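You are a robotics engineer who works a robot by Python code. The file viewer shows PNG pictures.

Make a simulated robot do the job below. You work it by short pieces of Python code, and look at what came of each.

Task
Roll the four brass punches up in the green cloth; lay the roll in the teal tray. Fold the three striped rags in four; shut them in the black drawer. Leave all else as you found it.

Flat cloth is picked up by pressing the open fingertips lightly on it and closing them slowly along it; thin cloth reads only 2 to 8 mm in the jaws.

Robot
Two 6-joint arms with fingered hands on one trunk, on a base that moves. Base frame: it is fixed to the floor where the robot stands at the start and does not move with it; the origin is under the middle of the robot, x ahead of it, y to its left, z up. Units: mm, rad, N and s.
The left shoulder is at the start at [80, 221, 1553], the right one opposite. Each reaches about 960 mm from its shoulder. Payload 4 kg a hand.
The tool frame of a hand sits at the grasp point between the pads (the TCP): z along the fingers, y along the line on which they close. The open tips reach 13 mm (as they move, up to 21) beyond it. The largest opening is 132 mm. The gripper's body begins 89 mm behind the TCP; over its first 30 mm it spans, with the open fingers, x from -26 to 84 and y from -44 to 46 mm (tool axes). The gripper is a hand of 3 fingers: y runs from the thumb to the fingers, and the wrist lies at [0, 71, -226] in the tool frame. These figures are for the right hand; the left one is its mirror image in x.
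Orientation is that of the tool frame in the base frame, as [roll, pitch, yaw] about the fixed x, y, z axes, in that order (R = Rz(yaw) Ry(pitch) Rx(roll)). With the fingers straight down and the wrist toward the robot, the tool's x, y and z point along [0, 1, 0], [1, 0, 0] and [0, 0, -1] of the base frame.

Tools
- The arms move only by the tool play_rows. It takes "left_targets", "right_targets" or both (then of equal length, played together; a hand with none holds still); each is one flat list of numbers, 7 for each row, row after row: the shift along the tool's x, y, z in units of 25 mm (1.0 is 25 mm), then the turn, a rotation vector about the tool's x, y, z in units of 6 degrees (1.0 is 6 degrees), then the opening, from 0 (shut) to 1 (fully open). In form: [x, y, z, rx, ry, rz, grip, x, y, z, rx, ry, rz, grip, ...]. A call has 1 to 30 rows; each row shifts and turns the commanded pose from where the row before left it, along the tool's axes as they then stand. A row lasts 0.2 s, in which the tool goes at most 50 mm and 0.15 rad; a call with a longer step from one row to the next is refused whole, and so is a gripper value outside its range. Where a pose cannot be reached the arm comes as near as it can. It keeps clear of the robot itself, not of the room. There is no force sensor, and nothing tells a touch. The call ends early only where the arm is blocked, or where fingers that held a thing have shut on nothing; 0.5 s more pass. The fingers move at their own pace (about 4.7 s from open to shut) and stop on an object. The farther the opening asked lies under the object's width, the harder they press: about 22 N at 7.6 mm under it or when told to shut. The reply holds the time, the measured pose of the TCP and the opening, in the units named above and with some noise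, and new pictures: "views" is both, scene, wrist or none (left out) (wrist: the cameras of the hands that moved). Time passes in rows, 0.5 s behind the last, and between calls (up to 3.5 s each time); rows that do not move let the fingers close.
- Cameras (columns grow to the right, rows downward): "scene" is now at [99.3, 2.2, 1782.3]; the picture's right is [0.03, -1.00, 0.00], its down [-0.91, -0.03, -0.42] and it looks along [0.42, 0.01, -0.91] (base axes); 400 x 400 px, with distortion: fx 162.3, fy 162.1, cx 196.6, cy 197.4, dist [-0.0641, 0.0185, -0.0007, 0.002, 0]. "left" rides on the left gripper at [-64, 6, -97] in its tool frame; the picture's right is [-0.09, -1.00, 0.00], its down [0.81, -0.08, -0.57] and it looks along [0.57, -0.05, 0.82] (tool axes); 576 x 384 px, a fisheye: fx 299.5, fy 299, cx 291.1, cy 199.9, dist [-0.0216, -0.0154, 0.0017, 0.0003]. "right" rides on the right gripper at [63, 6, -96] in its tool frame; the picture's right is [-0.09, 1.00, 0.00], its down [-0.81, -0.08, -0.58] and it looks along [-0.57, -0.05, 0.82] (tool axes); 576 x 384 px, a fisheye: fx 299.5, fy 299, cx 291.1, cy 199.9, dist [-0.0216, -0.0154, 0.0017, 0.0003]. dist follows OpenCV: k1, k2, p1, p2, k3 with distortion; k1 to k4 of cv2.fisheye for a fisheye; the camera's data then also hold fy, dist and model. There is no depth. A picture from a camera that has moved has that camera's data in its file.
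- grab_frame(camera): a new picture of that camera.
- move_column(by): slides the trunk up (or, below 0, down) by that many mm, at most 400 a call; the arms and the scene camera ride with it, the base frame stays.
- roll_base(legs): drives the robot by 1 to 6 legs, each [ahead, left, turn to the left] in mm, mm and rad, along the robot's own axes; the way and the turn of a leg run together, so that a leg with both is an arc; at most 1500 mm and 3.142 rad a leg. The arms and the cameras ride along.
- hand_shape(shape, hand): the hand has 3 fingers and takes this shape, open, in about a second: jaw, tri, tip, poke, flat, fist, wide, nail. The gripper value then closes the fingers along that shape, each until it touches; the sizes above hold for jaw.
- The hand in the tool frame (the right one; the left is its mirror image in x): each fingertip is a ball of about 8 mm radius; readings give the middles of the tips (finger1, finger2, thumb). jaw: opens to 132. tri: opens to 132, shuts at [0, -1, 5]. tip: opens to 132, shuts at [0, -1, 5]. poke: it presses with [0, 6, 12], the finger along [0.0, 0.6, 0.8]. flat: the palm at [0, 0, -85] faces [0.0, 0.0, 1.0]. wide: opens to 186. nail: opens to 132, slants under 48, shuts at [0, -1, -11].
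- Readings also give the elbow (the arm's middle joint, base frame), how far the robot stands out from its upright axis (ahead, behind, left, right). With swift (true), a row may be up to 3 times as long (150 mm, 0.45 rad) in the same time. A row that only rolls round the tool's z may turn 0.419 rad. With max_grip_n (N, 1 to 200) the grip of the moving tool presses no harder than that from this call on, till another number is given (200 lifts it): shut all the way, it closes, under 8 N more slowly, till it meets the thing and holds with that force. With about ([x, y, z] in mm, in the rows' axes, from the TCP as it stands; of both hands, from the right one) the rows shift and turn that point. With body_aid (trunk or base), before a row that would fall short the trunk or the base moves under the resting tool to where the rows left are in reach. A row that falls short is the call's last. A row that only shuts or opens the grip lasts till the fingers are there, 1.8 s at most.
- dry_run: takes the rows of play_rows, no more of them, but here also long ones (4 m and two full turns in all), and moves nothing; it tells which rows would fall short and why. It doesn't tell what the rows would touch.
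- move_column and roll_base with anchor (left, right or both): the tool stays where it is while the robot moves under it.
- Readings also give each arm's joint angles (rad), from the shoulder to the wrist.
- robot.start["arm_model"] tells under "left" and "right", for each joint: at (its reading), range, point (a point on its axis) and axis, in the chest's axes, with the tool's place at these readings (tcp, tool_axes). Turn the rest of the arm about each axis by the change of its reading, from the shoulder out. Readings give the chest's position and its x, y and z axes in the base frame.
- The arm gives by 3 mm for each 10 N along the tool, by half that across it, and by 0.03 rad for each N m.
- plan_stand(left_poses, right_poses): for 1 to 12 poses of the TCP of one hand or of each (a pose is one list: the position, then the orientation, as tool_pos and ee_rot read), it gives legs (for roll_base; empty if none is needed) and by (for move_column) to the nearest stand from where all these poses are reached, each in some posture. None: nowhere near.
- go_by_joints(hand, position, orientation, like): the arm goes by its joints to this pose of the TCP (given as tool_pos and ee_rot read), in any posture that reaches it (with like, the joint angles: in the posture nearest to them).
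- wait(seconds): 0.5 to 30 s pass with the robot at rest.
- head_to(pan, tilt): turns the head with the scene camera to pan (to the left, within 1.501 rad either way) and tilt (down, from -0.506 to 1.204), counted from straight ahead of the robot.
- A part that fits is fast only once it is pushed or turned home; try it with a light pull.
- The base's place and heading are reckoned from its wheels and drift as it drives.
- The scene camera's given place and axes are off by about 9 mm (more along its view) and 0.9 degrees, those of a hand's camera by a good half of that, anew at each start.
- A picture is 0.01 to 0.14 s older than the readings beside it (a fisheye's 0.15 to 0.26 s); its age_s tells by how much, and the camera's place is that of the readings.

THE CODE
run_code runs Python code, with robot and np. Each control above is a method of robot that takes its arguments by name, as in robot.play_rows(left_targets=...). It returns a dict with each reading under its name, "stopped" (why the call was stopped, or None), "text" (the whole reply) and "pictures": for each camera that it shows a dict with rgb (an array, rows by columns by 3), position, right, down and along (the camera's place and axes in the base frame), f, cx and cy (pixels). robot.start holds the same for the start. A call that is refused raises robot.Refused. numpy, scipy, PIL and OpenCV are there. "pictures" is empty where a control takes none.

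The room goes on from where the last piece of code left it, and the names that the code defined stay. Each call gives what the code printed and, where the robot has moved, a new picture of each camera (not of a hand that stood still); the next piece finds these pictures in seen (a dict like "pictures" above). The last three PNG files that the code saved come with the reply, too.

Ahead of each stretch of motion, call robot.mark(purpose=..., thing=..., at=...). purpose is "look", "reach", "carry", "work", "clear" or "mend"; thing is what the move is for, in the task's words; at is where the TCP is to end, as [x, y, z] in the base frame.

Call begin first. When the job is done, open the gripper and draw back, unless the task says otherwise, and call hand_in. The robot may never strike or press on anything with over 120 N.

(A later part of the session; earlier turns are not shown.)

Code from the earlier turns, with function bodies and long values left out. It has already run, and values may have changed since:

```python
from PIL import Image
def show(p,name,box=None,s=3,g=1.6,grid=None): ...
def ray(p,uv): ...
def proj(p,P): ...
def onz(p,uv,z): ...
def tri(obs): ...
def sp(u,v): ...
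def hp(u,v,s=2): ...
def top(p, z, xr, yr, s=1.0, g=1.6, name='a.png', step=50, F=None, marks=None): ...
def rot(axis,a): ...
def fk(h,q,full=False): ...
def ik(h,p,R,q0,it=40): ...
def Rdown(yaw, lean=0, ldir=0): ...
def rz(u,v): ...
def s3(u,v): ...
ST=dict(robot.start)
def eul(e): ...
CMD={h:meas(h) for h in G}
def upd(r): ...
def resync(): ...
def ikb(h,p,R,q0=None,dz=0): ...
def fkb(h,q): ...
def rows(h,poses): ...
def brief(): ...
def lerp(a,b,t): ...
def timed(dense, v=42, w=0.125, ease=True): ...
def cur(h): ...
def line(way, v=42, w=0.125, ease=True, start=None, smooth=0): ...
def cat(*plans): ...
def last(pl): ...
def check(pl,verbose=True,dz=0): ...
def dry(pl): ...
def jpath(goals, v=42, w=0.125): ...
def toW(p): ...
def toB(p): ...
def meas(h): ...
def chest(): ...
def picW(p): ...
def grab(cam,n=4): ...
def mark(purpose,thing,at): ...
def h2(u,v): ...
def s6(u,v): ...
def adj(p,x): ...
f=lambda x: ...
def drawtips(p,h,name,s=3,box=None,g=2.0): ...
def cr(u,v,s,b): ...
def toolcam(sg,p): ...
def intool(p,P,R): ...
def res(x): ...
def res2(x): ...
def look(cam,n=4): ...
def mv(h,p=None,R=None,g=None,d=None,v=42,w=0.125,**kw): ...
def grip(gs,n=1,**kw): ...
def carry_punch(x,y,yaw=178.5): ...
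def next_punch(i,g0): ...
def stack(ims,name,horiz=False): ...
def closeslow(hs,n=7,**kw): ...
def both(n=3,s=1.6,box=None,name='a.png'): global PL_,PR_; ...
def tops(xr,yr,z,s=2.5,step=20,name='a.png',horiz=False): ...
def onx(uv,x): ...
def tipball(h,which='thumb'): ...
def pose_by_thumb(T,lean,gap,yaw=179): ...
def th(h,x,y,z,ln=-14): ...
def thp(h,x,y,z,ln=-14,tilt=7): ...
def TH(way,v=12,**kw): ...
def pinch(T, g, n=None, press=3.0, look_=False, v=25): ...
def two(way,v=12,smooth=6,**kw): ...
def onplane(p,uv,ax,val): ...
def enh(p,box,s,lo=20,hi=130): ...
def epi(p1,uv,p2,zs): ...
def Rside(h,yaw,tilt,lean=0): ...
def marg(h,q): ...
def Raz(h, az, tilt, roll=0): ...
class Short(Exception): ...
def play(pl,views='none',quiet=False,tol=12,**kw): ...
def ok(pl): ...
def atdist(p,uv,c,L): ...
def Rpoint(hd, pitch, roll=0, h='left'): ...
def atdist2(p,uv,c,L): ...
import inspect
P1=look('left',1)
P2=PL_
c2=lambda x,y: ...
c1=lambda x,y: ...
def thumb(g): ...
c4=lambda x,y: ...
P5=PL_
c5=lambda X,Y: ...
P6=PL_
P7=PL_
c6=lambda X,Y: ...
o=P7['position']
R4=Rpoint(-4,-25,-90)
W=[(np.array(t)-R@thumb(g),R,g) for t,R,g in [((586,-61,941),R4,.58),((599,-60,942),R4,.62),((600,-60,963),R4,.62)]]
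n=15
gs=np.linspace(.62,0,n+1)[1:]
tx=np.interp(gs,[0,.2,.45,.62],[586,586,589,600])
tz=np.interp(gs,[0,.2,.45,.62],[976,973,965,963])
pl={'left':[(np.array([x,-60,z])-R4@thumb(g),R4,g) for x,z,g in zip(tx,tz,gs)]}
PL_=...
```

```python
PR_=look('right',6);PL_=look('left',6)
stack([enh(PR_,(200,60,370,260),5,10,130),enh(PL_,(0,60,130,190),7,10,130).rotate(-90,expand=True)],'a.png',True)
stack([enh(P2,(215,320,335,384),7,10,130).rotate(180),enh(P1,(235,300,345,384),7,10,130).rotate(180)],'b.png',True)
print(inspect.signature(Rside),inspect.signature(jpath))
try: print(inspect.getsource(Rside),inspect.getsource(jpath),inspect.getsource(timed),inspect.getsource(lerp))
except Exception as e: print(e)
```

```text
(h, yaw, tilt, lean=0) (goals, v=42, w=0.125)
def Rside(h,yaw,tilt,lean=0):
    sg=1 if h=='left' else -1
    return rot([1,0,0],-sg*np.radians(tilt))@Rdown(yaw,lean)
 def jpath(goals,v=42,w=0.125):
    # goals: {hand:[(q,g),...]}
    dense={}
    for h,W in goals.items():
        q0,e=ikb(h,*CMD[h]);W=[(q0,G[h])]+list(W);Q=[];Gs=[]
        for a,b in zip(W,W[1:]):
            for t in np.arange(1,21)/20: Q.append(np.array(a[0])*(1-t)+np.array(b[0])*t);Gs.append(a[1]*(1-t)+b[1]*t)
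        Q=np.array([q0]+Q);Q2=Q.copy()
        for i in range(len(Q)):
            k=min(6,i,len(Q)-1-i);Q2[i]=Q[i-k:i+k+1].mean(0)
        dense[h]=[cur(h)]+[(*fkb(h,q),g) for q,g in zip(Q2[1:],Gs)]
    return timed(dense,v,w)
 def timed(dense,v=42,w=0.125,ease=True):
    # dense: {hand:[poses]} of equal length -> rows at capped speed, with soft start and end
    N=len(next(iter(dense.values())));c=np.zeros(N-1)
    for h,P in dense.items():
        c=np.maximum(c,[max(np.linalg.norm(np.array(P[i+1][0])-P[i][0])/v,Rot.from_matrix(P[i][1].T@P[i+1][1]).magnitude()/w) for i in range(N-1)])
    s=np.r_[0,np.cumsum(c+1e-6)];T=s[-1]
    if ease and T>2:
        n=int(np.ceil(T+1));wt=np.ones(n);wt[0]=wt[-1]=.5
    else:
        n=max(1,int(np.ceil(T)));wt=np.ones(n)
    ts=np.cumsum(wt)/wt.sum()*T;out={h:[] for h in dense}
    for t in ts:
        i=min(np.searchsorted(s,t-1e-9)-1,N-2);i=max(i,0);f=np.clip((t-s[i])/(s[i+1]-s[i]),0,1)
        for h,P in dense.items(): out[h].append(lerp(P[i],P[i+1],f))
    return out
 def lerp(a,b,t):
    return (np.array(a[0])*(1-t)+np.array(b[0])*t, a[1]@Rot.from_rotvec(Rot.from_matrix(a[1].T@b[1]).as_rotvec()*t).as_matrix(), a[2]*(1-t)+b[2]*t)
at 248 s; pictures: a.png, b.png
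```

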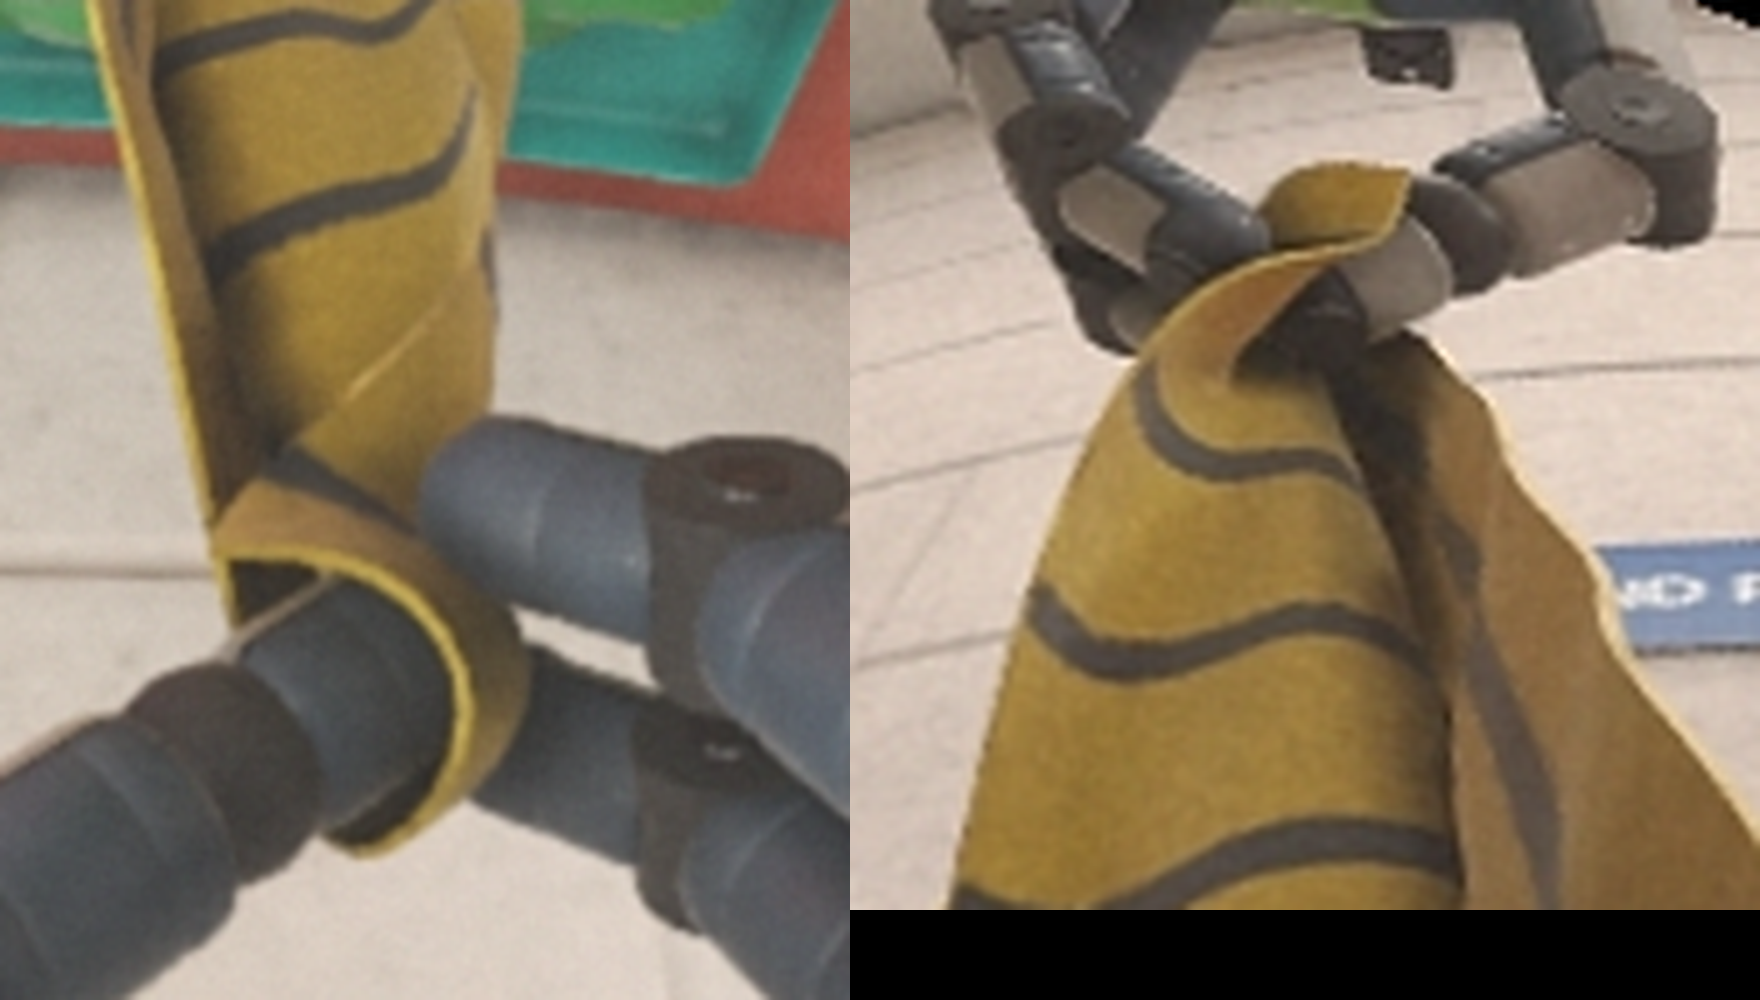

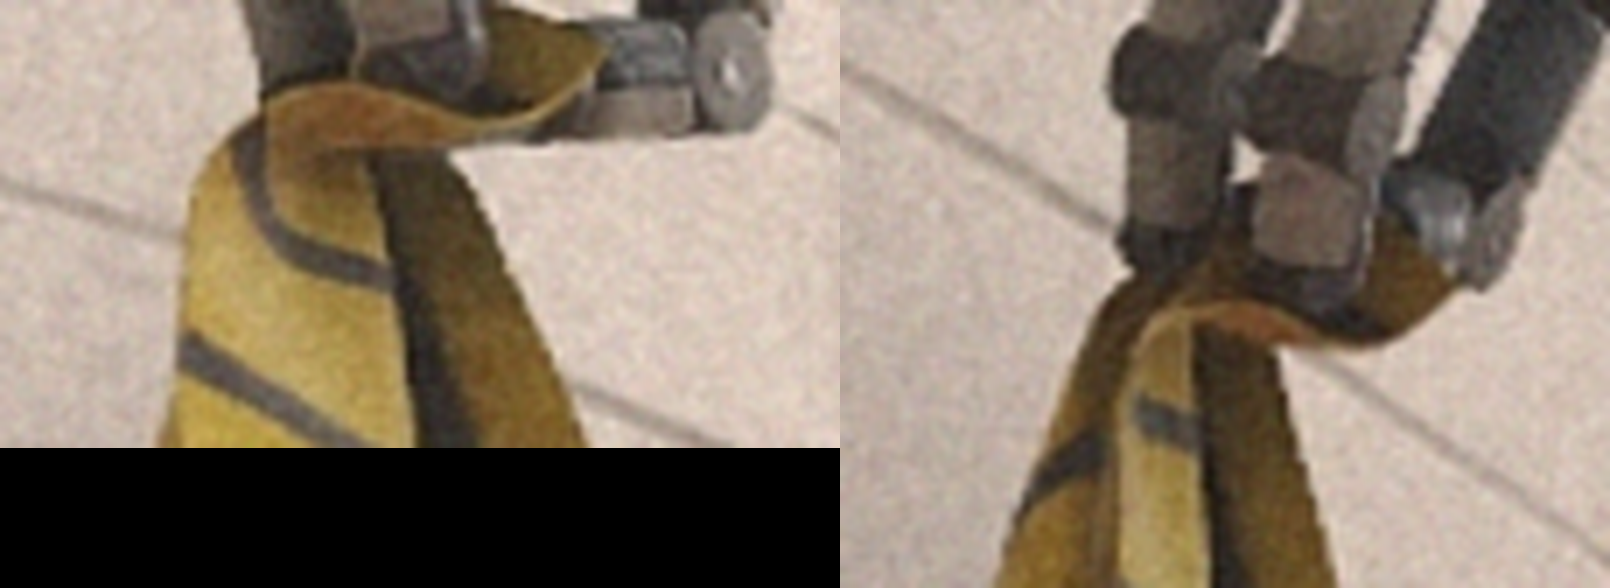

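```python
def Rin(h,lean,fw=0,dyaw=0,flip=False):
    # leaning outward by lean, forward by fw; fingers inner unless flip
    sg=1 if h=='left' else -1
    yaw=(-90*sg)+(180 if flip else 0)
    return rot([0,0,1],np.radians(dyaw))@rot([0,1,0],-np.radians(fw))@Rdown(yaw,lean,-90*sg)
for dz in (0,-90):
  for h,flip in (('left',True),('right',False)):
    sg=1 if h=='left' else -1
    for lean,fw in ((30,0),(30,20),(40,0),(45,15)):
        R=Rin(h,lean,fw,0,flip);q=np.array([-.3,0,0,1.7,-.6,-.8,-2.4]) if h=='left' else None;out=[]
        for p in ([480,103*sg,1140],[420,103*sg,1090],[570,103*sg,960],[470,103*sg,940],[370,103*sg,875]):
            q,e=ikb(h,p,R,q,dz);out.append((round(e),round(float(marg(h,q)),2),round(float(q[6]),1)))
        print(dz,h,lean,fw,out)
```

```text
0 left 30 0 [(387, 0.0, -3.0), (416, 0.0, -3.0), (710, 0.0, -3.0), (598, 0.0, -3.0), (635, 0.0, -3.0)]
0 left 30 20 [(463, 0.0, -3.0), (495, 0.0, -3.0), (738, 0.0, -3.0), (642, 0.0, -3.0), (689, 0.0, -3.0)]
0 left 40 0 [(408, 0.0, -3.0), (438, 0.0, -3.0), (706, 0.07, -2.9), (745, 0.0, -3.0), (790, 0.0, -3.0)]
0 left 45 15 [(478, 0.0, -3.0), (509, 0.0, -3.0), (760, 0.0, -3.0), (746, 0.0, -3.0), (862, 0.0, -3.0)]
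0 right 30 0 [(90, 0.0, -1.5), (45, 0.0, -1.5), (0, 0.36, -1.5), (0, 0.33, -1.4), (0, 0.51, -1.3)]
0 right 30 20 [(0, 0.11, -1.5), (0, 0.26, -1.4), (0, 0.67, -1.4), (0, 0.7, -1.3), (0, 0.76, -1.1)]
0 right 40 0 [(70, 0.0, -1.5), (21, 0.0, -1.5), (0, 0.42, -1.5), (0, 0.4, -1.5), (0, 0.59, -1.5)]
0 right 45 15 [(0, 0.1, -1.5), (0, 0.26, -1.5), (0, 0.67, -1.6), (0, 0.7, -1.6), (0, 0.81, -1.6)]
-90 left 30 0 [(312, 0.0, -3.0), (338, 0.0, -3.0), (528, 0.0, -3.0), (482, 0.0, -3.0), (522, 0.0, -3.0)]
-90 left 30 20 [(389, 0.0, -3.0), (419, 0.0, -3.0), (573, 0.0, -3.0), (552, 0.0, -3.0), (599, 0.0, -3.0)]
-90 left 40 0 [(330, 0.0, -3.0), (357, 0.0, -3.0), (622, 0.0, -3.0), (512, 0.0, -3.0), (553, 0.0, -3.0)]
-90 left 45 15 [(401, 0.0, -3.0), (429, 0.0, -3.0), (711, 0.0, -3.0), (582, 0.0, -3.0), (625, 0.0, -3.0)]
-90 right 30 0 [(215, 0.0, -1.7), (174, 0.0, -1.6), (0, 0.11, -1.5), (0, 0.08, -1.5), (0, 0.25, -1.4)]
-90 right 30 20 [(71, 0.0, -1.6), (15, 0.0, -1.5), (0, 0.42, -1.4), (0, 0.44, -1.4), (0, 0.5, -1.2)]
-90 right 40 0 [(197, 0.0, -1.5), (147, 0.0, -1.5), (0, 0.16, -1.5), (0, 0.14, -1.5), (0, 0.33, -1.5)]
-90 right 45 15 [(72, 0.0, -1.5), (15, 0.0, -1.5), (0, 0.41, -1.6), (0, 0.43, -1.6), (0, 0.57, -1.6)]
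at 248 s; pictures: none, as the robot has not moved
```

```python
def ikall(h,p,R,dz=0):
    sols=[]
    s=1 if h=='left' else -1
    for q4 in (-2,-1,0,1,2):
        for q5 in (-1,1):
            for q6 in (-2,0,2):
                q,e=ikb(h,p,R,np.array([-.3,0.1,0,1.5,q4,q5,q6]),dz)
                if e<1 and not any(np.abs(q-x).max()<.05 for x in sols): sols.append(q)
    return sols
for h in ('left','right'):
    sg=1 if h=='left' else -1
    for lean,fw in ((30,0),(40,0),(40,20)):
        R=Rin(h,lean,fw,0,True)
        for p in ([480,103*sg,1120],[570,103*sg,960],[370,103*sg,875]):
            print(h,lean,fw,p,[(np.round(q,1).tolist(),round(float(marg(h,q)),2)) for q in ikall(h,p,R)])
```

```text
left 30 0 [480, 103, 1120] [([0.1, 0.1, 0.0, 1.9, 1.3, -1.8, 1.9], 0.19), ([0.1, 0.1, 0.0, 1.9, -1.9, 1.8, -1.2], 0.19)]
left 30 0 [570, 103, 960] [([0.1, 0.3, 0.0, 1.1, -1.9, 1.6, -1.8], 0.39), ([0.1, 0.3, 0.0, 1.1, 1.2, -1.6, 1.4], 0.39)]
left 30 0 [370, 103, 875] [([0.2, -0.1, 0.0, 1.4, -2.0, 1.6, -1.9], 0.38), ([0.2, -0.1, 0.0, 1.4, 1.2, -1.6, 1.2], 0.38)]
left 40 0 [480, 103, 1120] [([0.2, 0.1, 0.0, 1.8, -1.7, 1.8, -1.3], 0.2), ([0.2, 0.1, 0.0, 1.8, 1.5, -1.8, 1.8], 0.2)]
left 40 0 [570, 103, 960] [([0.2, 0.4, 0.0, 0.9, -1.8, 1.7, -1.9], 0.34), ([0.2, 0.4, 0.0, 0.9, 1.4, -1.7, 1.2], 0.34)]
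left 40 0 [370, 103, 875] [([0.3, -0.1, 0.0, 1.2, -1.8, 1.7, -2.0], 0.27), ([0.3, -0.1, 0.0, 1.2, 1.3, -1.7, 1.1], 0.27)]
left 40 20 [480, 103, 1120] [([0.2, -0.0, 0.0, 1.9, -1.7, 1.8, -1.7], 0.24), ([0.2, -0.0, 0.0, 1.9, 1.5, -1.8, 1.5], 0.24)]
left 40 20 [570, 103, 960] [([0.2, 0.3, 0.0, 1.1, -1.8, 1.6, -2.2], 0.37), ([0.2, 0.3, 0.0, 1.1, 1.4, -1.6, 0.9], 0.37)]
left 40 20 [370, 103, 875] [([0.3, -0.2, 0.0, 1.3, 1.3, -1.7, 0.7], 0.29), ([0.3, -0.2, 0.0, 1.3, -1.8, 1.7, -2.4], 0.29)]
right 30 0 [480, -103, 1120] [([0.1, 0.1, 0.0, 1.9, 1.3, -1.8, 1.9], 0.18), ([0.1, 0.1, 0.0, 1.9, -1.8, 1.8, -1.2], 0.18)]
right 30 0 [570, -103, 960] [([0.1, 0.3, 0.0, 1.1, -1.9, 1.6, -1.8], 0.38), ([0.1, 0.3, 0.0, 1.1, 1.2, -1.6, 1.4], 0.38)]
right 30 0 [370, -103, 875] [([0.2, -0.1, 0.0, 1.4, -2.0, 1.6, -1.9], 0.37), ([0.2, -0.1, 0.0, 1.4, 1.2, -1.6, 1.2], 0.37)]
right 40 0 [480, -103, 1120] [([0.2, 0.1, 0.0, 1.8, -1.7, 1.8, -1.3], 0.19), ([0.2, 0.1, 0.0, 1.8, 1.5, -1.8, 1.8], 0.19)]
right 40 0 [570, -103, 960] [([0.2, 0.4, 0.0, 0.9, -1.8, 1.7, -1.9], 0.33), ([0.2, 0.4, 0.0, 0.9, 1.4, -1.7, 1.2], 0.33)]
right 40 0 [370, -103, 875] [([0.3, -0.1, 0.0, 1.2, -1.9, 1.7, -2.1], 0.26), ([0.3, -0.1, 0.0, 1.2, 1.3, -1.7, 1.1], 0.26)]
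right 40 20 [480, -103, 1120] [([0.2, -0.0, 0.0, 1.9, -1.7, 1.8, -1.7], 0.23), ([0.2, -0.0, 0.0, 1.9, 1.5, -1.8, 1.5], 0.23)]
right 40 20 [570, -103, 960] [([0.2, 0.3, 0.0, 1.1, -1.8, 1.6, -2.2], 0.36), ([0.2, 0.3, 0.0, 1.1, 1.4, -1.6, 0.9], 0.36)]
right 40 20 [370, -103, 875] [([0.3, -0.2, 0.0, 1.3, 1.3, -1.7, 0.7], 0.27), ([0.3, -0.2, 0.0, 1.3, -1.8, 1.7, -2.4], 0.27)]
at 248 s; pictures: none, as the robot has not moved
```

```python
def follow(h,ways,dz=0,q=None,n=12):
    q=np.array(ST[h+'_joint angles']) if q is None else q;c=cur(h);out=[];tot=0
    for w in ways:
        w=(np.array(w[0],float),w[1],0);m=9;E=0
        for t in np.arange(1,n+1)/n:
            p,R,_=lerp(c,w,t);q2,e=ikb(h,p,R,q,dz);tot+=np.abs(q2-q).max();q=q2;m=min(m,marg(h,q));E=max(E,e)
        out.append((round(E),round(float(m),2)));c=w
    return out,np.round(q,1).tolist(),round(tot,1)
for hd in (-90,-70):
  for pt in (30,40):
    for ro in (0,30,50,70):
        R=Rpoint(hd,pt,ro)
        print('L',hd,pt,ro,follow('left',[([540,50,1030],Rpoint(-45,10,-35)),([480,103,1130],R),([420,103,1080],R),([570,103,960],R),([370,103,880],R)]))
```

```text
L -90 30 0 ([(0, 0.7), (0, 0.02), (50, 0.0), (170, 0.0), (268, 0.0)], [0.4, -0.2, 0.0, 1.2, 1.4, -1.1, -3.0], np.float64(6.8))
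L -90 30 30 ([(0, 0.7), (187, 0.0), (236, 0.0), (519, 0.0), (599, 0.0)], [0.5, 0.3, 0.0, 0.4, 1.6, -1.4, -3.0], np.float64(10.9))
L -90 30 50 ([(0, 0.7), (295, 0.0), (336, 0.0), (586, 0.0), (660, 0.0)], [0.4, 0.4, 0.0, 0.4, 1.6, -1.6, -3.0], np.float64(12.3))
L -90 30 70 ([(0, 0.7), (388, 0.0), (422, 0.0), (654, 0.0), (721, 0.0)], [0.3, 0.6, 0.0, 0.3, 1.6, -1.7, -3.0], np.float64(10.7))
L -90 40 0 ([(0, 0.7), (0, 0.07), (26, 0.0), (121, 0.0), (229, 0.0)], [0.3, -0.3, 0.0, 1.5, 1.2, -0.9, -3.0], np.float64(6.7))
L -90 40 30 ([(0, 0.7), (167, 0.0), (217, 0.0), (383, 0.0), (437, 0.0)], [0.4, -0.0, 0.0, 1.1, 1.4, -1.3, -3.0], np.float64(7.7))
L -90 40 50 ([(0, 0.7), (273, 0.0), (316, 0.0), (594, 0.0), (644, 0.0)], [0.4, 0.6, 0.0, 0.0, 1.5, -1.5, -3.0], np.float64(10.9))
L -90 40 70 ([(0, 0.7), (363, 0.0), (399, 0.0), (656, 0.0), (721, 0.0)], [0.3, 0.7, 0.0, 0.0, 1.5, -1.6, -3.0], np.float64(12.4))
L -70 30 0 ([(0, 0.7), (0, 0.3), (0, 0.07), (82, 0.0), (269, 0.0)], [0.4, -0.4, 0.0, 1.4, 1.5, -0.8, -3.0], np.float64(6.5))
L -70 30 30 ([(0, 0.7), (160, 0.0), (234, 0.0), (394, 0.0), (496, 0.0)], [0.6, -0.0, 0.0, 0.9, 1.7, -1.2, -3.0], np.float64(7.3))
L -70 30 50 ([(0, 0.7), (289, 0.0), (345, 0.0), (568, 0.0), (669, 0.0)], [0.6, 0.4, 0.0, 0.2, 1.8, -1.5, -3.0], np.float64(9.5))
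L -70 30 70 ([(0, 0.7), (385, 0.0), (429, 0.0), (688, 0.0), (750, 0.0)], [0.5, 0.5, 0.0, 0.3, 1.7, -1.6, -3.0], np.float64(12.1))
L -70 40 0 ([(0, 0.7), (0, 0.36), (0, 0.28), (0, 0.05), (183, 0.0)], [0.2, -0.4, 0.0, 1.6, 1.3, -0.5, -3.0], np.float64(6.4))
L -70 40 30 ([(0, 0.7), (110, 0.0), (183, 0.0), (305, 0.0), (431, 0.0)], [0.5, -0.2, 0.0, 1.3, 1.6, -1.0, -3.0], np.float64(7.0))
L -70 40 50 ([(0, 0.7), (245, 0.0), (305, 0.0), (464, 0.0), (542, 0.0)], [0.5, -0.0, 0.0, 1.0, 1.6, -1.3, -3.0], np.float64(7.5))
L -70 40 70 ([(0, 0.7), (345, 0.0), (393, 0.0), (689, 0.0), (750, 0.0)], [0.5, 0.4, 0.0, 0.4, 1.6, -1.5, -3.0], np.float64(9.8))
at 248 s; pictures: none, as the robot has not moved
```

```python
def Rax(h,lean,tw,fw=0,dyaw=0):
    # leaning outward by lean; tw = turn about own z from 'fingers inner'; fw = forward lean
    return Rin(h,lean,fw,dyaw)@rot([0,0,1],np.radians(tw))
print(np.round(Rax('right',40,90)[:,1],2))
for lean,fw in ((35,20),(45,20),(45,30)):
    RL=Rin('left',lean,fw)
    print('L',lean,fw,follow('left',[([560,40,1010],Rpoint(-20,15,-35)),([500,103,1120],RL),([560,103,1085],RL),([340,103,965],RL),([450,103,950],RL),([560,103,875],RL)]))
    for tw in (90,120,150,180):
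        RR=Rax('right',lean,tw,fw)
        print('  R',tw,follow('right',[([540,-80,1170],Rax('right',35,20,30)),([500,-103,1120],Rax('right',lean,min(tw,90),fw)),([560,-103,1085],RR),([340,-103,965],RR),([450,-103,950],RR),([560,-103,875],RR)]))
```

```text
[ 1. -0.  0.]
L 35 20 ([(0, 0.71), (0, 0.21), (0, 0.22), (0, 0.36), (0, 0.49), (0, 0.73)], [-0.1, 0.1, 0.0, 1.3, -0.1, -1.1, -1.4], np.float64(5.6))
  R 90 ([(0, 0.03), (171, 0.0), (165, 0.0), (106, 0.0), (9, 0.0), (0, 0.02)], [0.0, 0.4, 0.0, 0.9, 0.4, -1.7, -0.4], np.float64(3.9))
  R 120 ([(0, 0.03), (171, 0.0), (163, 0.0), (70, 0.0), (17, 0.0), (0, 0.02)], [0.1, 0.4, 0.0, 0.7, 0.7, -1.7, -0.1], np.float64(4.1))
  R 150 ([(0, 0.03), (171, 0.0), (160, 0.0), (0, 0.03), (0, 0.06), (0, 0.14)], [0.1, 0.4, 0.0, 0.6, 1.0, -1.7, 0.3], np.float64(4.5))
  R 180 ([(0, 0.03), (171, 0.0), (157, 0.0), (0, 0.25), (0, 0.26), (0, 0.36)], [0.2, 0.3, 0.0, 0.7, 1.3, -1.5, 0.7], np.float64(4.8))
L 45 20 ([(0, 0.71), (0, 0.27), (0, 0.28), (0, 0.42), (0, 0.53), (0, 0.79)], [-0.0, 0.1, 0.0, 1.2, 0.1, -1.0, -1.6], np.float64(5.7))
  R 90 ([(0, 0.03), (162, 0.0), (156, 0.0), (101, 0.0), (25, 0.0), (0, 0.01)], [0.1, 0.5, 0.0, 0.6, 0.5, -1.6, -0.6], np.float64(3.9))
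  R 120 ([(0, 0.03), (162, 0.0), (155, 0.0), (81, 0.0), (53, 0.0), (91, 0.0)], [0.1, 0.6, 0.0, 0.2, 0.8, -1.7, -0.4], np.float64(4.3))
  R 150 ([(0, 0.03), (162, 0.0), (154, 0.0), (30, 0.0), (26, 0.0), (20, 0.04)], [0.2, 0.5, 0.0, 0.5, 1.1, -1.8, 0.1], np.float64(4.5))
  R 180 ([(0, 0.03), (162, 0.0), (152, 0.0), (0, 0.1), (0, 0.11), (17, 0.0)], [0.2, 0.6, 0.0, 0.0, 1.4, -1.6, 0.3], np.float64(5.2))
L 45 30 ([(0, 0.71), (0, 0.4), (0, 0.42), (0, 0.5), (0, 0.53), (0, 0.79)], [-0.0, 0.0, 0.0, 1.3, 0.1, -0.8, -1.6], np.float64(5.6))
  R 90 ([(0, 0.03), (108, 0.0), (103, 0.0), (51, 0.0), (0, 0.09), (0, 0.14)], [0.1, 0.3, 0.0, 0.8, 0.5, -1.6, -0.7], np.float64(3.6))
  R 120 ([(0, 0.03), (108, 0.0), (104, 0.0), (50, 0.0), (12, 0.0), (0, 0.06)], [0.1, 0.5, 0.0, 0.5, 0.8, -1.6, -0.4], np.float64(3.9))
  R 150 ([(0, 0.03), (108, 0.0), (105, 0.0), (14, 0.0), (10, 0.0), (6, 0.09)], [0.2, 0.4, 0.0, 0.6, 1.1, -1.7, -0.0], np.float64(4.4))
  R 180 ([(0, 0.03), (108, 0.0), (105, 0.0), (0, 0.09), (0, 0.1), (12, 0.23)], [0.2, 0.5, 0.0, 0.4, 1.4, -1.6, 0.3], np.float64(4.8))
at 248 s; pictures: none, as the robot has not moved
```

```python
RLf=Rin('left',32,20);RRf=Rax('right',32,180,20)
pL=np.array([530,100,1125.]);pR=np.array([530,-100,1125.])
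qL,e1=ikb('left',pL,RLf,np.array([-.3,.2,0,1.9,-.5,-1.7,-1.5]));qR,e2=ikb('right',pR,RRf,np.array([.1,.1,0,1.9,1.3,-1.8,1.5]))
print(np.round(qL,2),e1,np.round(qR,2),e2)
q0L=np.array(ST['left_joint angles']);q0R=np.array(ST['right_joint angles'])
N=60;dense={'left':[cur('left')],'right':[cur('right')]}
a0=CMD['right'][0];b0=CMD['left'][0]
for i in range(1,N+1):
    t=i/N
    ql=q0L+(qL-q0L)*t;qr=q0R+(qR-q0R)*t;qr[5]+=0.22*np.sin(np.pi*t)
    Rl_=fkb('left',ql)[1];Rr_=fkb('right',qr)[1]
    a=a0+(pR-a0)*t
    v0=(b0-a0)/np.linalg.norm(b0-a0);v1=(pL-pR)/200
    th=np.arccos(v0@v1);v=(np.sin((1-t)*th)*v0+np.sin(t*th)*v1)/np.sin(th)
    L=np.interp(t,[0,.12,.8,1],[np.linalg.norm(b0-a0),190,190,200])
    b=a+v*L
    dense['left'].append((b,Rl_,0));dense['right'].append((a,Rr_,0))
    if i%6==0: print(t,np.round(b),'L toA',np.round(Rl_.T@-v,2),'R toB',np.round(Rr_.T@v,2),'Lz',np.round(Rl_[:,2],2),'Rz',np.round(Rr_[:,2],2),'Lfront',np.round(Rl_[:,1],2),'Rfront',np.round(-Rr_[:,1],2))
pl=timed(dense,30,0.135);print(check(pl),ok(pl))
```

```text
[-0.2  0.1  0.   2.1 -0.2 -1.8 -1.5] 0.23444714564089997 [ 0.1  0.1  0.   1.9  1.3 -1.7  1.5] 0.0043790289168062005
0.1 [ 573.  -32. 1003.] L toA [0.1 0.9 0.4] R toB [ 0.5 -0.2  0.8] Lz [ 0.9 -0.   0.5] Rz [ 0.5  0.4 -0.8] Lfront [-0.5 -0.2  0.9] Rfront [ 0.2 -0.9 -0.3]
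0.2 [ 569.   -7. 1007.] L toA [0.1 0.9 0.4] R toB [ 0.6 -0.3  0.7] Lz [0.9 0.1 0.4] Rz [ 0.6  0.5 -0.6] Lfront [-0.4 -0.5  0.8] Rfront [ 0.1 -0.8 -0.6]
0.3 [ 565.   16. 1009.] L toA [0.2 1.  0.2] R toB [ 0.6 -0.5  0.7] Lz [0.9 0.1 0.3] Rz [ 0.7  0.5 -0.4] Lfront [-0.2 -0.6  0.8] Rfront [-0.1 -0.6 -0.8]
0.4 [ 560.   38. 1017.] L toA [ 0.2  1.  -0. ] R toB [ 0.6 -0.6  0.6] Lz [1.  0.2 0.1] Rz [ 0.8  0.5 -0.3] Lfront [ 0.  -0.7  0.7] Rfront [-0.2 -0.3 -0.9]
0.5 [ 555.   56. 1028.] L toA [ 0.1  1.  -0.2] R toB [ 0.5 -0.7  0.5] Lz [ 1.   0.2 -0.1] Rz [ 0.9  0.4 -0.3] Lfront [ 0.2 -0.8  0.6] Rfront [-0.4  0.1 -0.9]
0.6 [ 550.   72. 1043.] L toA [-0.   0.9 -0.3] R toB [ 0.4 -0.8  0.5] Lz [ 0.9  0.2 -0.3] Rz [ 0.9  0.3 -0.4] Lfront [ 0.3 -0.8  0.5] Rfront [-0.5  0.4 -0.8]
0.7 [ 545.   83. 1061.] L toA [-0.2  0.9 -0.3] R toB [ 0.2 -0.8  0.5] Lz [ 0.8  0.1 -0.5] Rz [ 0.8  0.2 -0.5] Lfront [ 0.3 -0.8  0.5] Rfront [-0.5  0.7 -0.5]
0.8 [ 540.   90. 1081.] L toA [-0.3  0.9 -0.1] R toB [ 0.1 -0.9  0.5] Lz [ 0.7 -0.1 -0.7] Rz [ 0.7  0.3 -0.7] Lfront [ 0.3 -0.9  0.4] Rfront [-0.5  0.9 -0.1]
0.9 [ 535.   97. 1102.] L toA [-0.2  0.9  0.2] R toB [ 0.1 -0.9  0.5] Lz [ 0.5 -0.4 -0.8] Rz [ 0.5  0.4 -0.8] Lfront [ 0.1 -0.9  0.5] Rfront [-0.3  0.9  0.2]
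1.0 [ 530.  100. 1125.] L toA [-0.   0.8  0.5] R toB [-0.  -0.8  0.5] Lz [ 0.3 -0.5 -0.8] Rz [ 0.3  0.5 -0.8] Lfront [-0.2 -0.8  0.5] Rfront [-0.2  0.8  0.5]
check left 31 rows margin 0.19 jump 0.14 bad [] qend [-0.17, 0.08, 0.0, 2.06, -0.2, -1.82, -1.46]
check right 31 rows margin 0.12 jump 0.12 bad [] qend [0.15, 0.08, 0.0, 1.85, 1.31, -1.71, 1.54]
True True
at 248 s; pictures: scene
```

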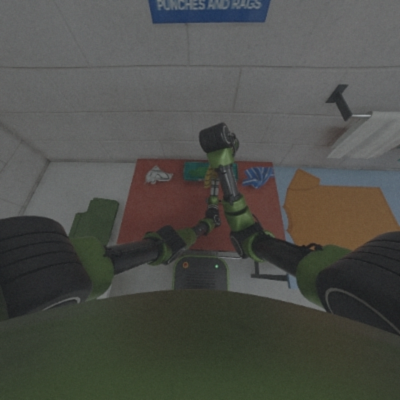

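```python
RLf=Rin('left',32,25);RRf=Rax('right',32,180,25)
pL=np.array([530,102,1142.]);pR=np.array([530,-102,1142.])
qL,e1=ikb('left',pL,RLf,qL);qR,e2=ikb('right',pR,RRf,qR)
dense={'left':[cur('left')],'right':[cur('right')]}
for i in range(1,N+1):
    t=i/N
    ql=q0L+(qL-q0L)*t;qr=q0R+(qR-q0R)*t;qr[5]+=0.25*np.sin(np.pi*t)
    Rl_=fkb('left',ql)[1];Rr_=fkb('right',qr)[1]
    if i==N: Rl_,Rr_=RLf,RRf
    a=a0+(pR-a0)*np.array([t,t,t**2])
    v0=(b0-a0)/np.linalg.norm(b0-a0);v1=(pL-pR)/204
    th=np.arccos(v0@v1);v=(np.sin((1-t)*th)*v0+np.sin(t*th)*v1)/np.sin(th)
    L=np.interp(t,[0,.12,.7,1],[np.linalg.norm(b0-a0),190,190,204])
    dense['left'].append((a+v*L,Rl_,0));dense['right'].append((a,Rr_,0))
pl=timed(dense,30,0.142)
if check(pl) and ok(pl):
    mark('work','yellow striped rag: open it out',pL)
    play(pl)
    PL_=look('left',1);PR_=look('right',1);PS_=look('scene',2)
    stack([stack([show(PL_,'a.png',None,1.6,2.3),show(PR_,'a.png',None,1.6,2.0)],'a.png') or Image.open('a.png').copy(),enh(PS_,(150,130,250,240),6,30,190)],'a.png',True)
```

```text
check left 29 rows margin 0.24 jump 0.16 bad [] qend [-0.17, 0.05, 0.0, 2.13, -0.21, -1.77, -1.45]
check right 29 rows margin 0.12 jump 0.12 bad [] qend [0.16, 0.06, 0.0, 1.91, 1.32, -1.7, 1.49]
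left [ 529.   101.8 1142.2] err [-1.  -0.2  0.2] rot 0.5 gap 2.7 q [-0.18, 0.04, 0.0, 2.14, -0.22, -1.77, -1.46]
right [ 529.8 -102.9 1141.6] err [-0.2 -0.9 -0.4] rot 0.3 gap 3.1 q [0.17, 0.05, 0.0, 1.92, 1.32, -1.7, 1.49]
t 254.1 chest z 1556.3 stopped None
at 256 s; pictures: scene, right, left, a.png
```

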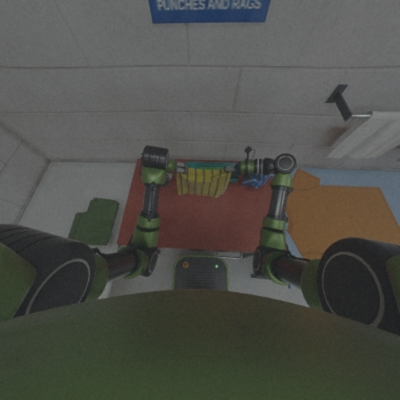

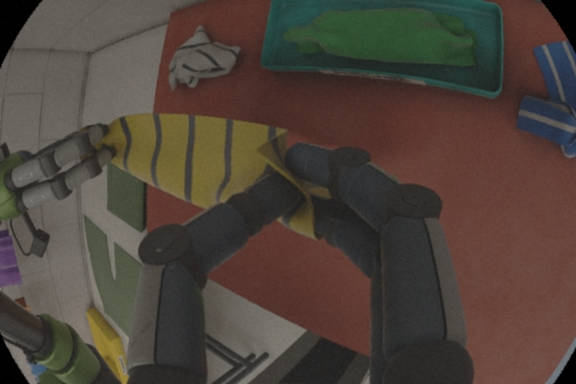

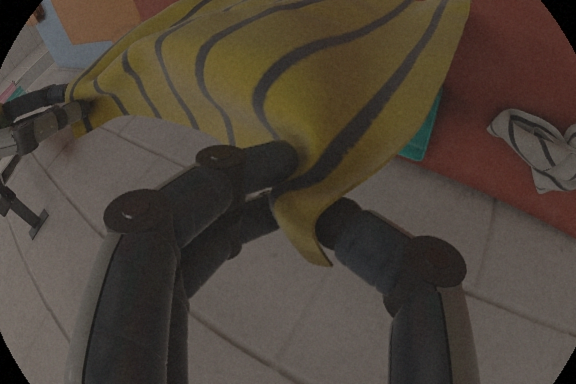

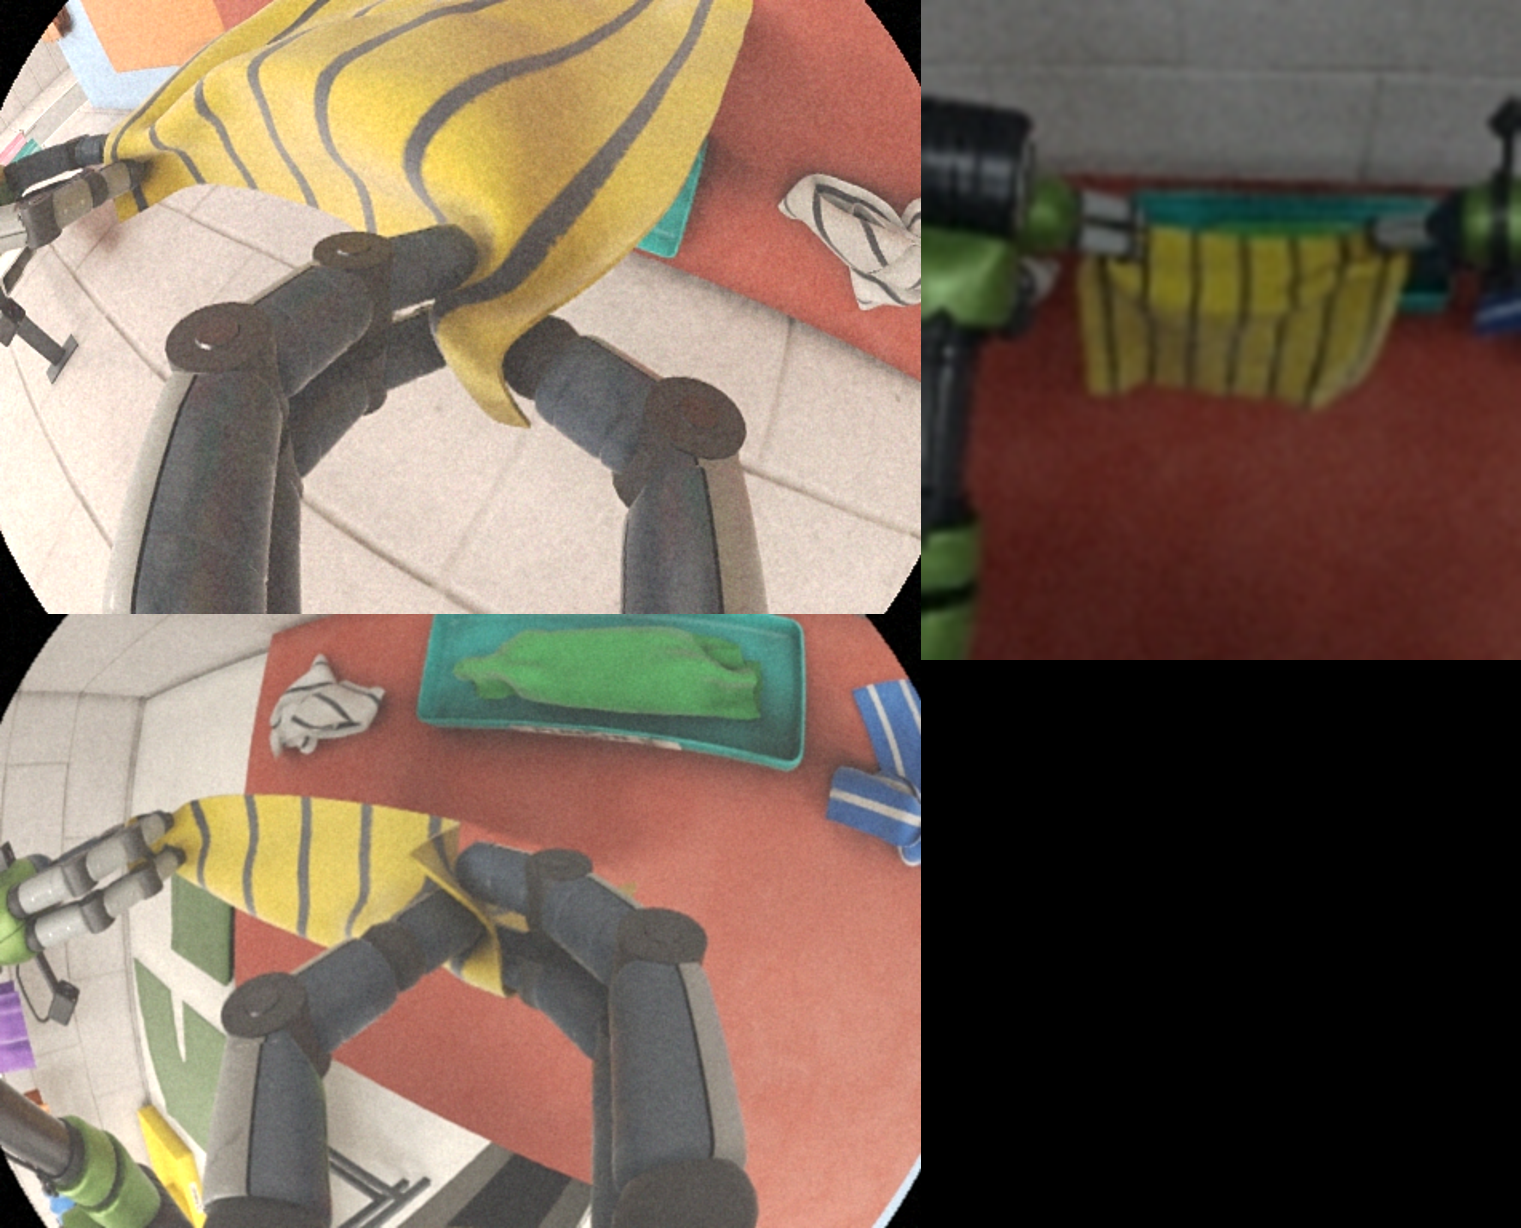

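```python
PS_=look('scene',8);PR_=look('right',3)
stack([enh(PS_,(165,155,245,210),14,30,170),enh(PR_,(240,100,440,260),4,10,150)],'a.png',True)
for z in (890,910,930):
    print(z,np.round(onz(PS_,[(178.5,195.5),(196,195.5),(216,197.5),(224,191),(176.5,180)],z)).tolist())
print(np.round(onz(PS_,[(190,182),(210,182.5),(190,168),(210,168)],1125)).tolist())
print(ST['left_fingertips'],ST['right_fingertips'])
```

```text
890 [[514.0, 148.0, 890.0], [517.0, 43.0, 890.0], [507.0, -77.0, 890.0], [552.0, -125.0, 890.0], [621.0, 170.0, 890.0]]
910 [[505.0, 144.0, 910.0], [508.0, 42.0, 910.0], [498.0, -75.0, 910.0], [542.0, -122.0, 910.0], [609.0, 166.0, 910.0]]
930 [[496.0, 141.0, 930.0], [499.0, 41.0, 930.0], [489.0, -73.0, 930.0], [532.0, -119.0, 930.0], [598.0, 162.0, 930.0]]
[[476.0, 62.0, 1125.0], [475.0, -29.0, 1125.0], [552.0, 66.0, 1125.0], [554.0, -29.0, 1125.0]]
[[-12.2, 5.0, 3.4], [12.0, 7.2, 4.1], [-0.6, -3.4, -0.1]] [[12.3, 7.2, 3.9], [-12.4, 4.2, 3.1], [0.4, -3.9, 0.5]]
at 257 s; pictures: a.png
```

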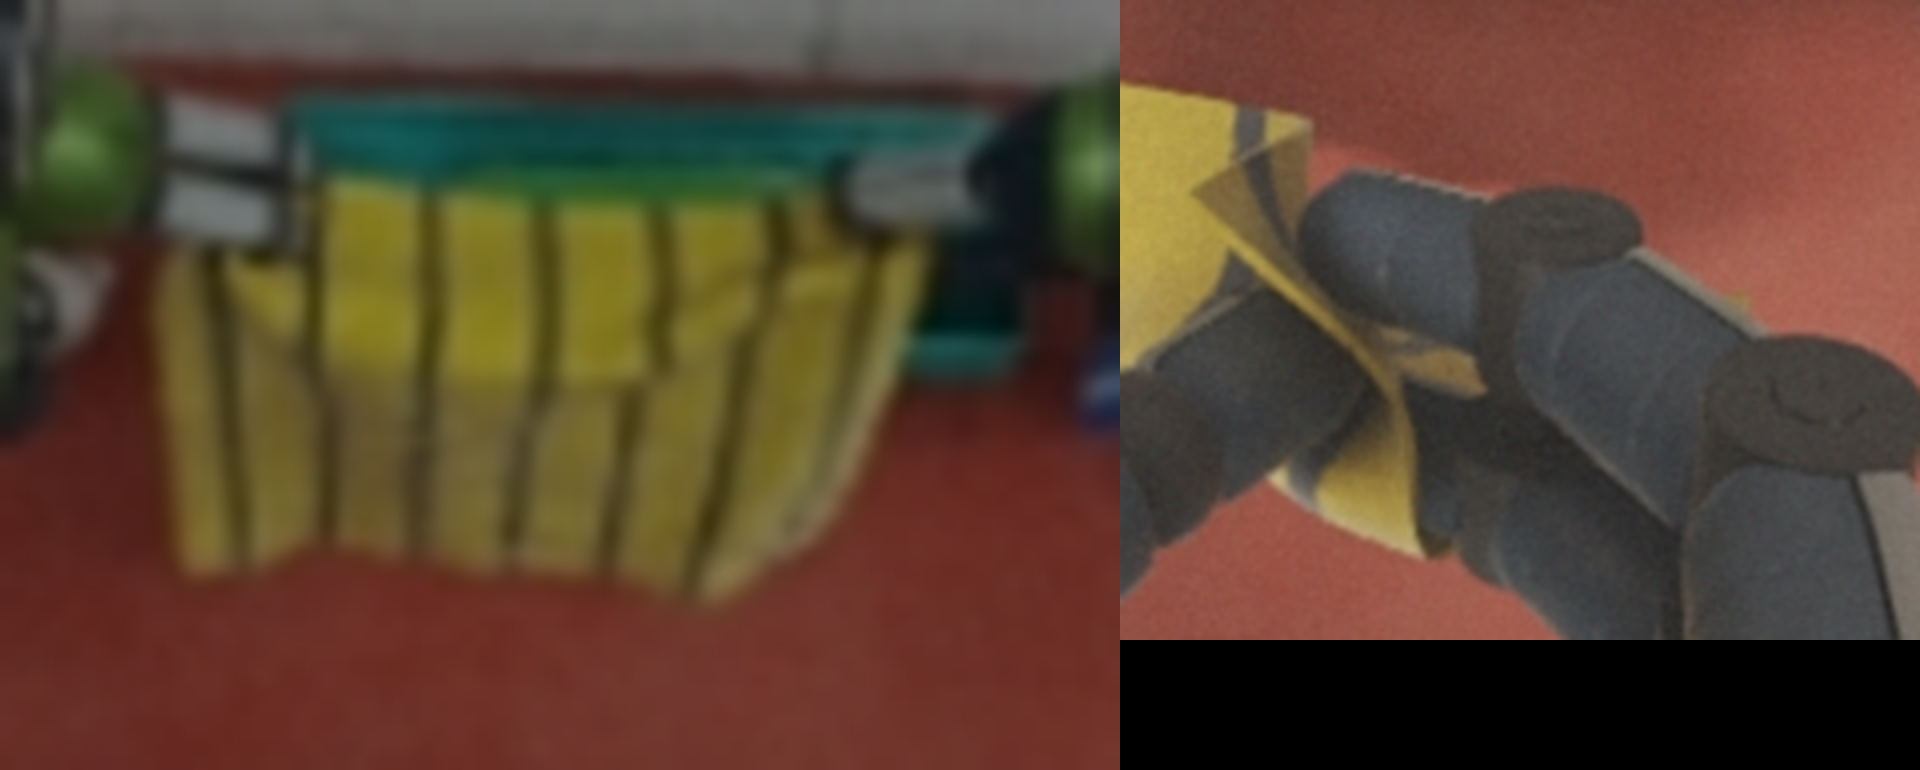

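```python
def pair(x,z,fw=25,lean=32,half=101,yc=0,dx=0):
    return {'left':(np.array([x+dx,yc+half,z]),Rin('left',lean,fw),0),'right':(np.array([x-dx,yc-half,z]),Rax('right',lean,180,fw),0)}
def ways(L): return {h:[w[h] for w in L] for h in L[0]}
W=ways([pair(572,1100),pair(560,1075),pair(500,1030,30),pair(405,962,35)])
pl=line(W,v=24,smooth=8)
W2=ways([pair(480,945,30),pair(535,875,15)])
pl2=cat(pl,line(W2,v=24,start=last(pl)))
print(check(pl2),ok(pl2))
if check(pl) and ok(pl):
    mark('work','yellow striped rag: lay the lower half',W['left'][-1][0])
    play(pl)
    PL_=look('left',2);PR_=look('right',2);PS_=look('scene',6)
    stack([stack([show(PL_,'a.png',None,1.6,2.3),show(PR_,'a.png',None,1.6,2.0)],'a.png') or Image.open('a.png').copy(),enh(PS_,(160,160,240,240),9,30,190)],'a.png',True)
```

```text
check left 21 rows margin 0.27 jump 0.14 bad [] qend [-0.16, 0.08, 0.0, 1.33, -0.19, -1.19, -1.34]
check right 21 rows margin 0.31 jump 0.17 bad [] qend [0.15, 0.24, 0.0, 0.91, 1.27, -1.5, 0.87]
True True
check left 13 rows margin 0.27 jump 0.08 bad [] qend [-0.31, -0.47, 0.0, 1.99, -0.37, -1.0, -1.09]
check right 13 rows margin 0.31 jump 0.09 bad [] qend [0.26, -0.33, 0.0, 1.71, 1.31, -1.59, 0.74]
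left [403.4 101.1 962.6] err [-1.6  0.1  0.6] rot 0.2 gap 2.7 q [-0.32, -0.48, 0.0, 2.0, -0.38, -1.0, -1.08]
right [ 404.3 -101.1  962.6] err [-0.7 -0.1  0.6] rot 0.3 gap 3.0 q [0.26, -0.33, 0.0, 1.71, 1.31, -1.6, 0.74]
t 260.1 chest z 1556.3 stopped None
at 262 s; pictures: scene, right, left, a.png
```

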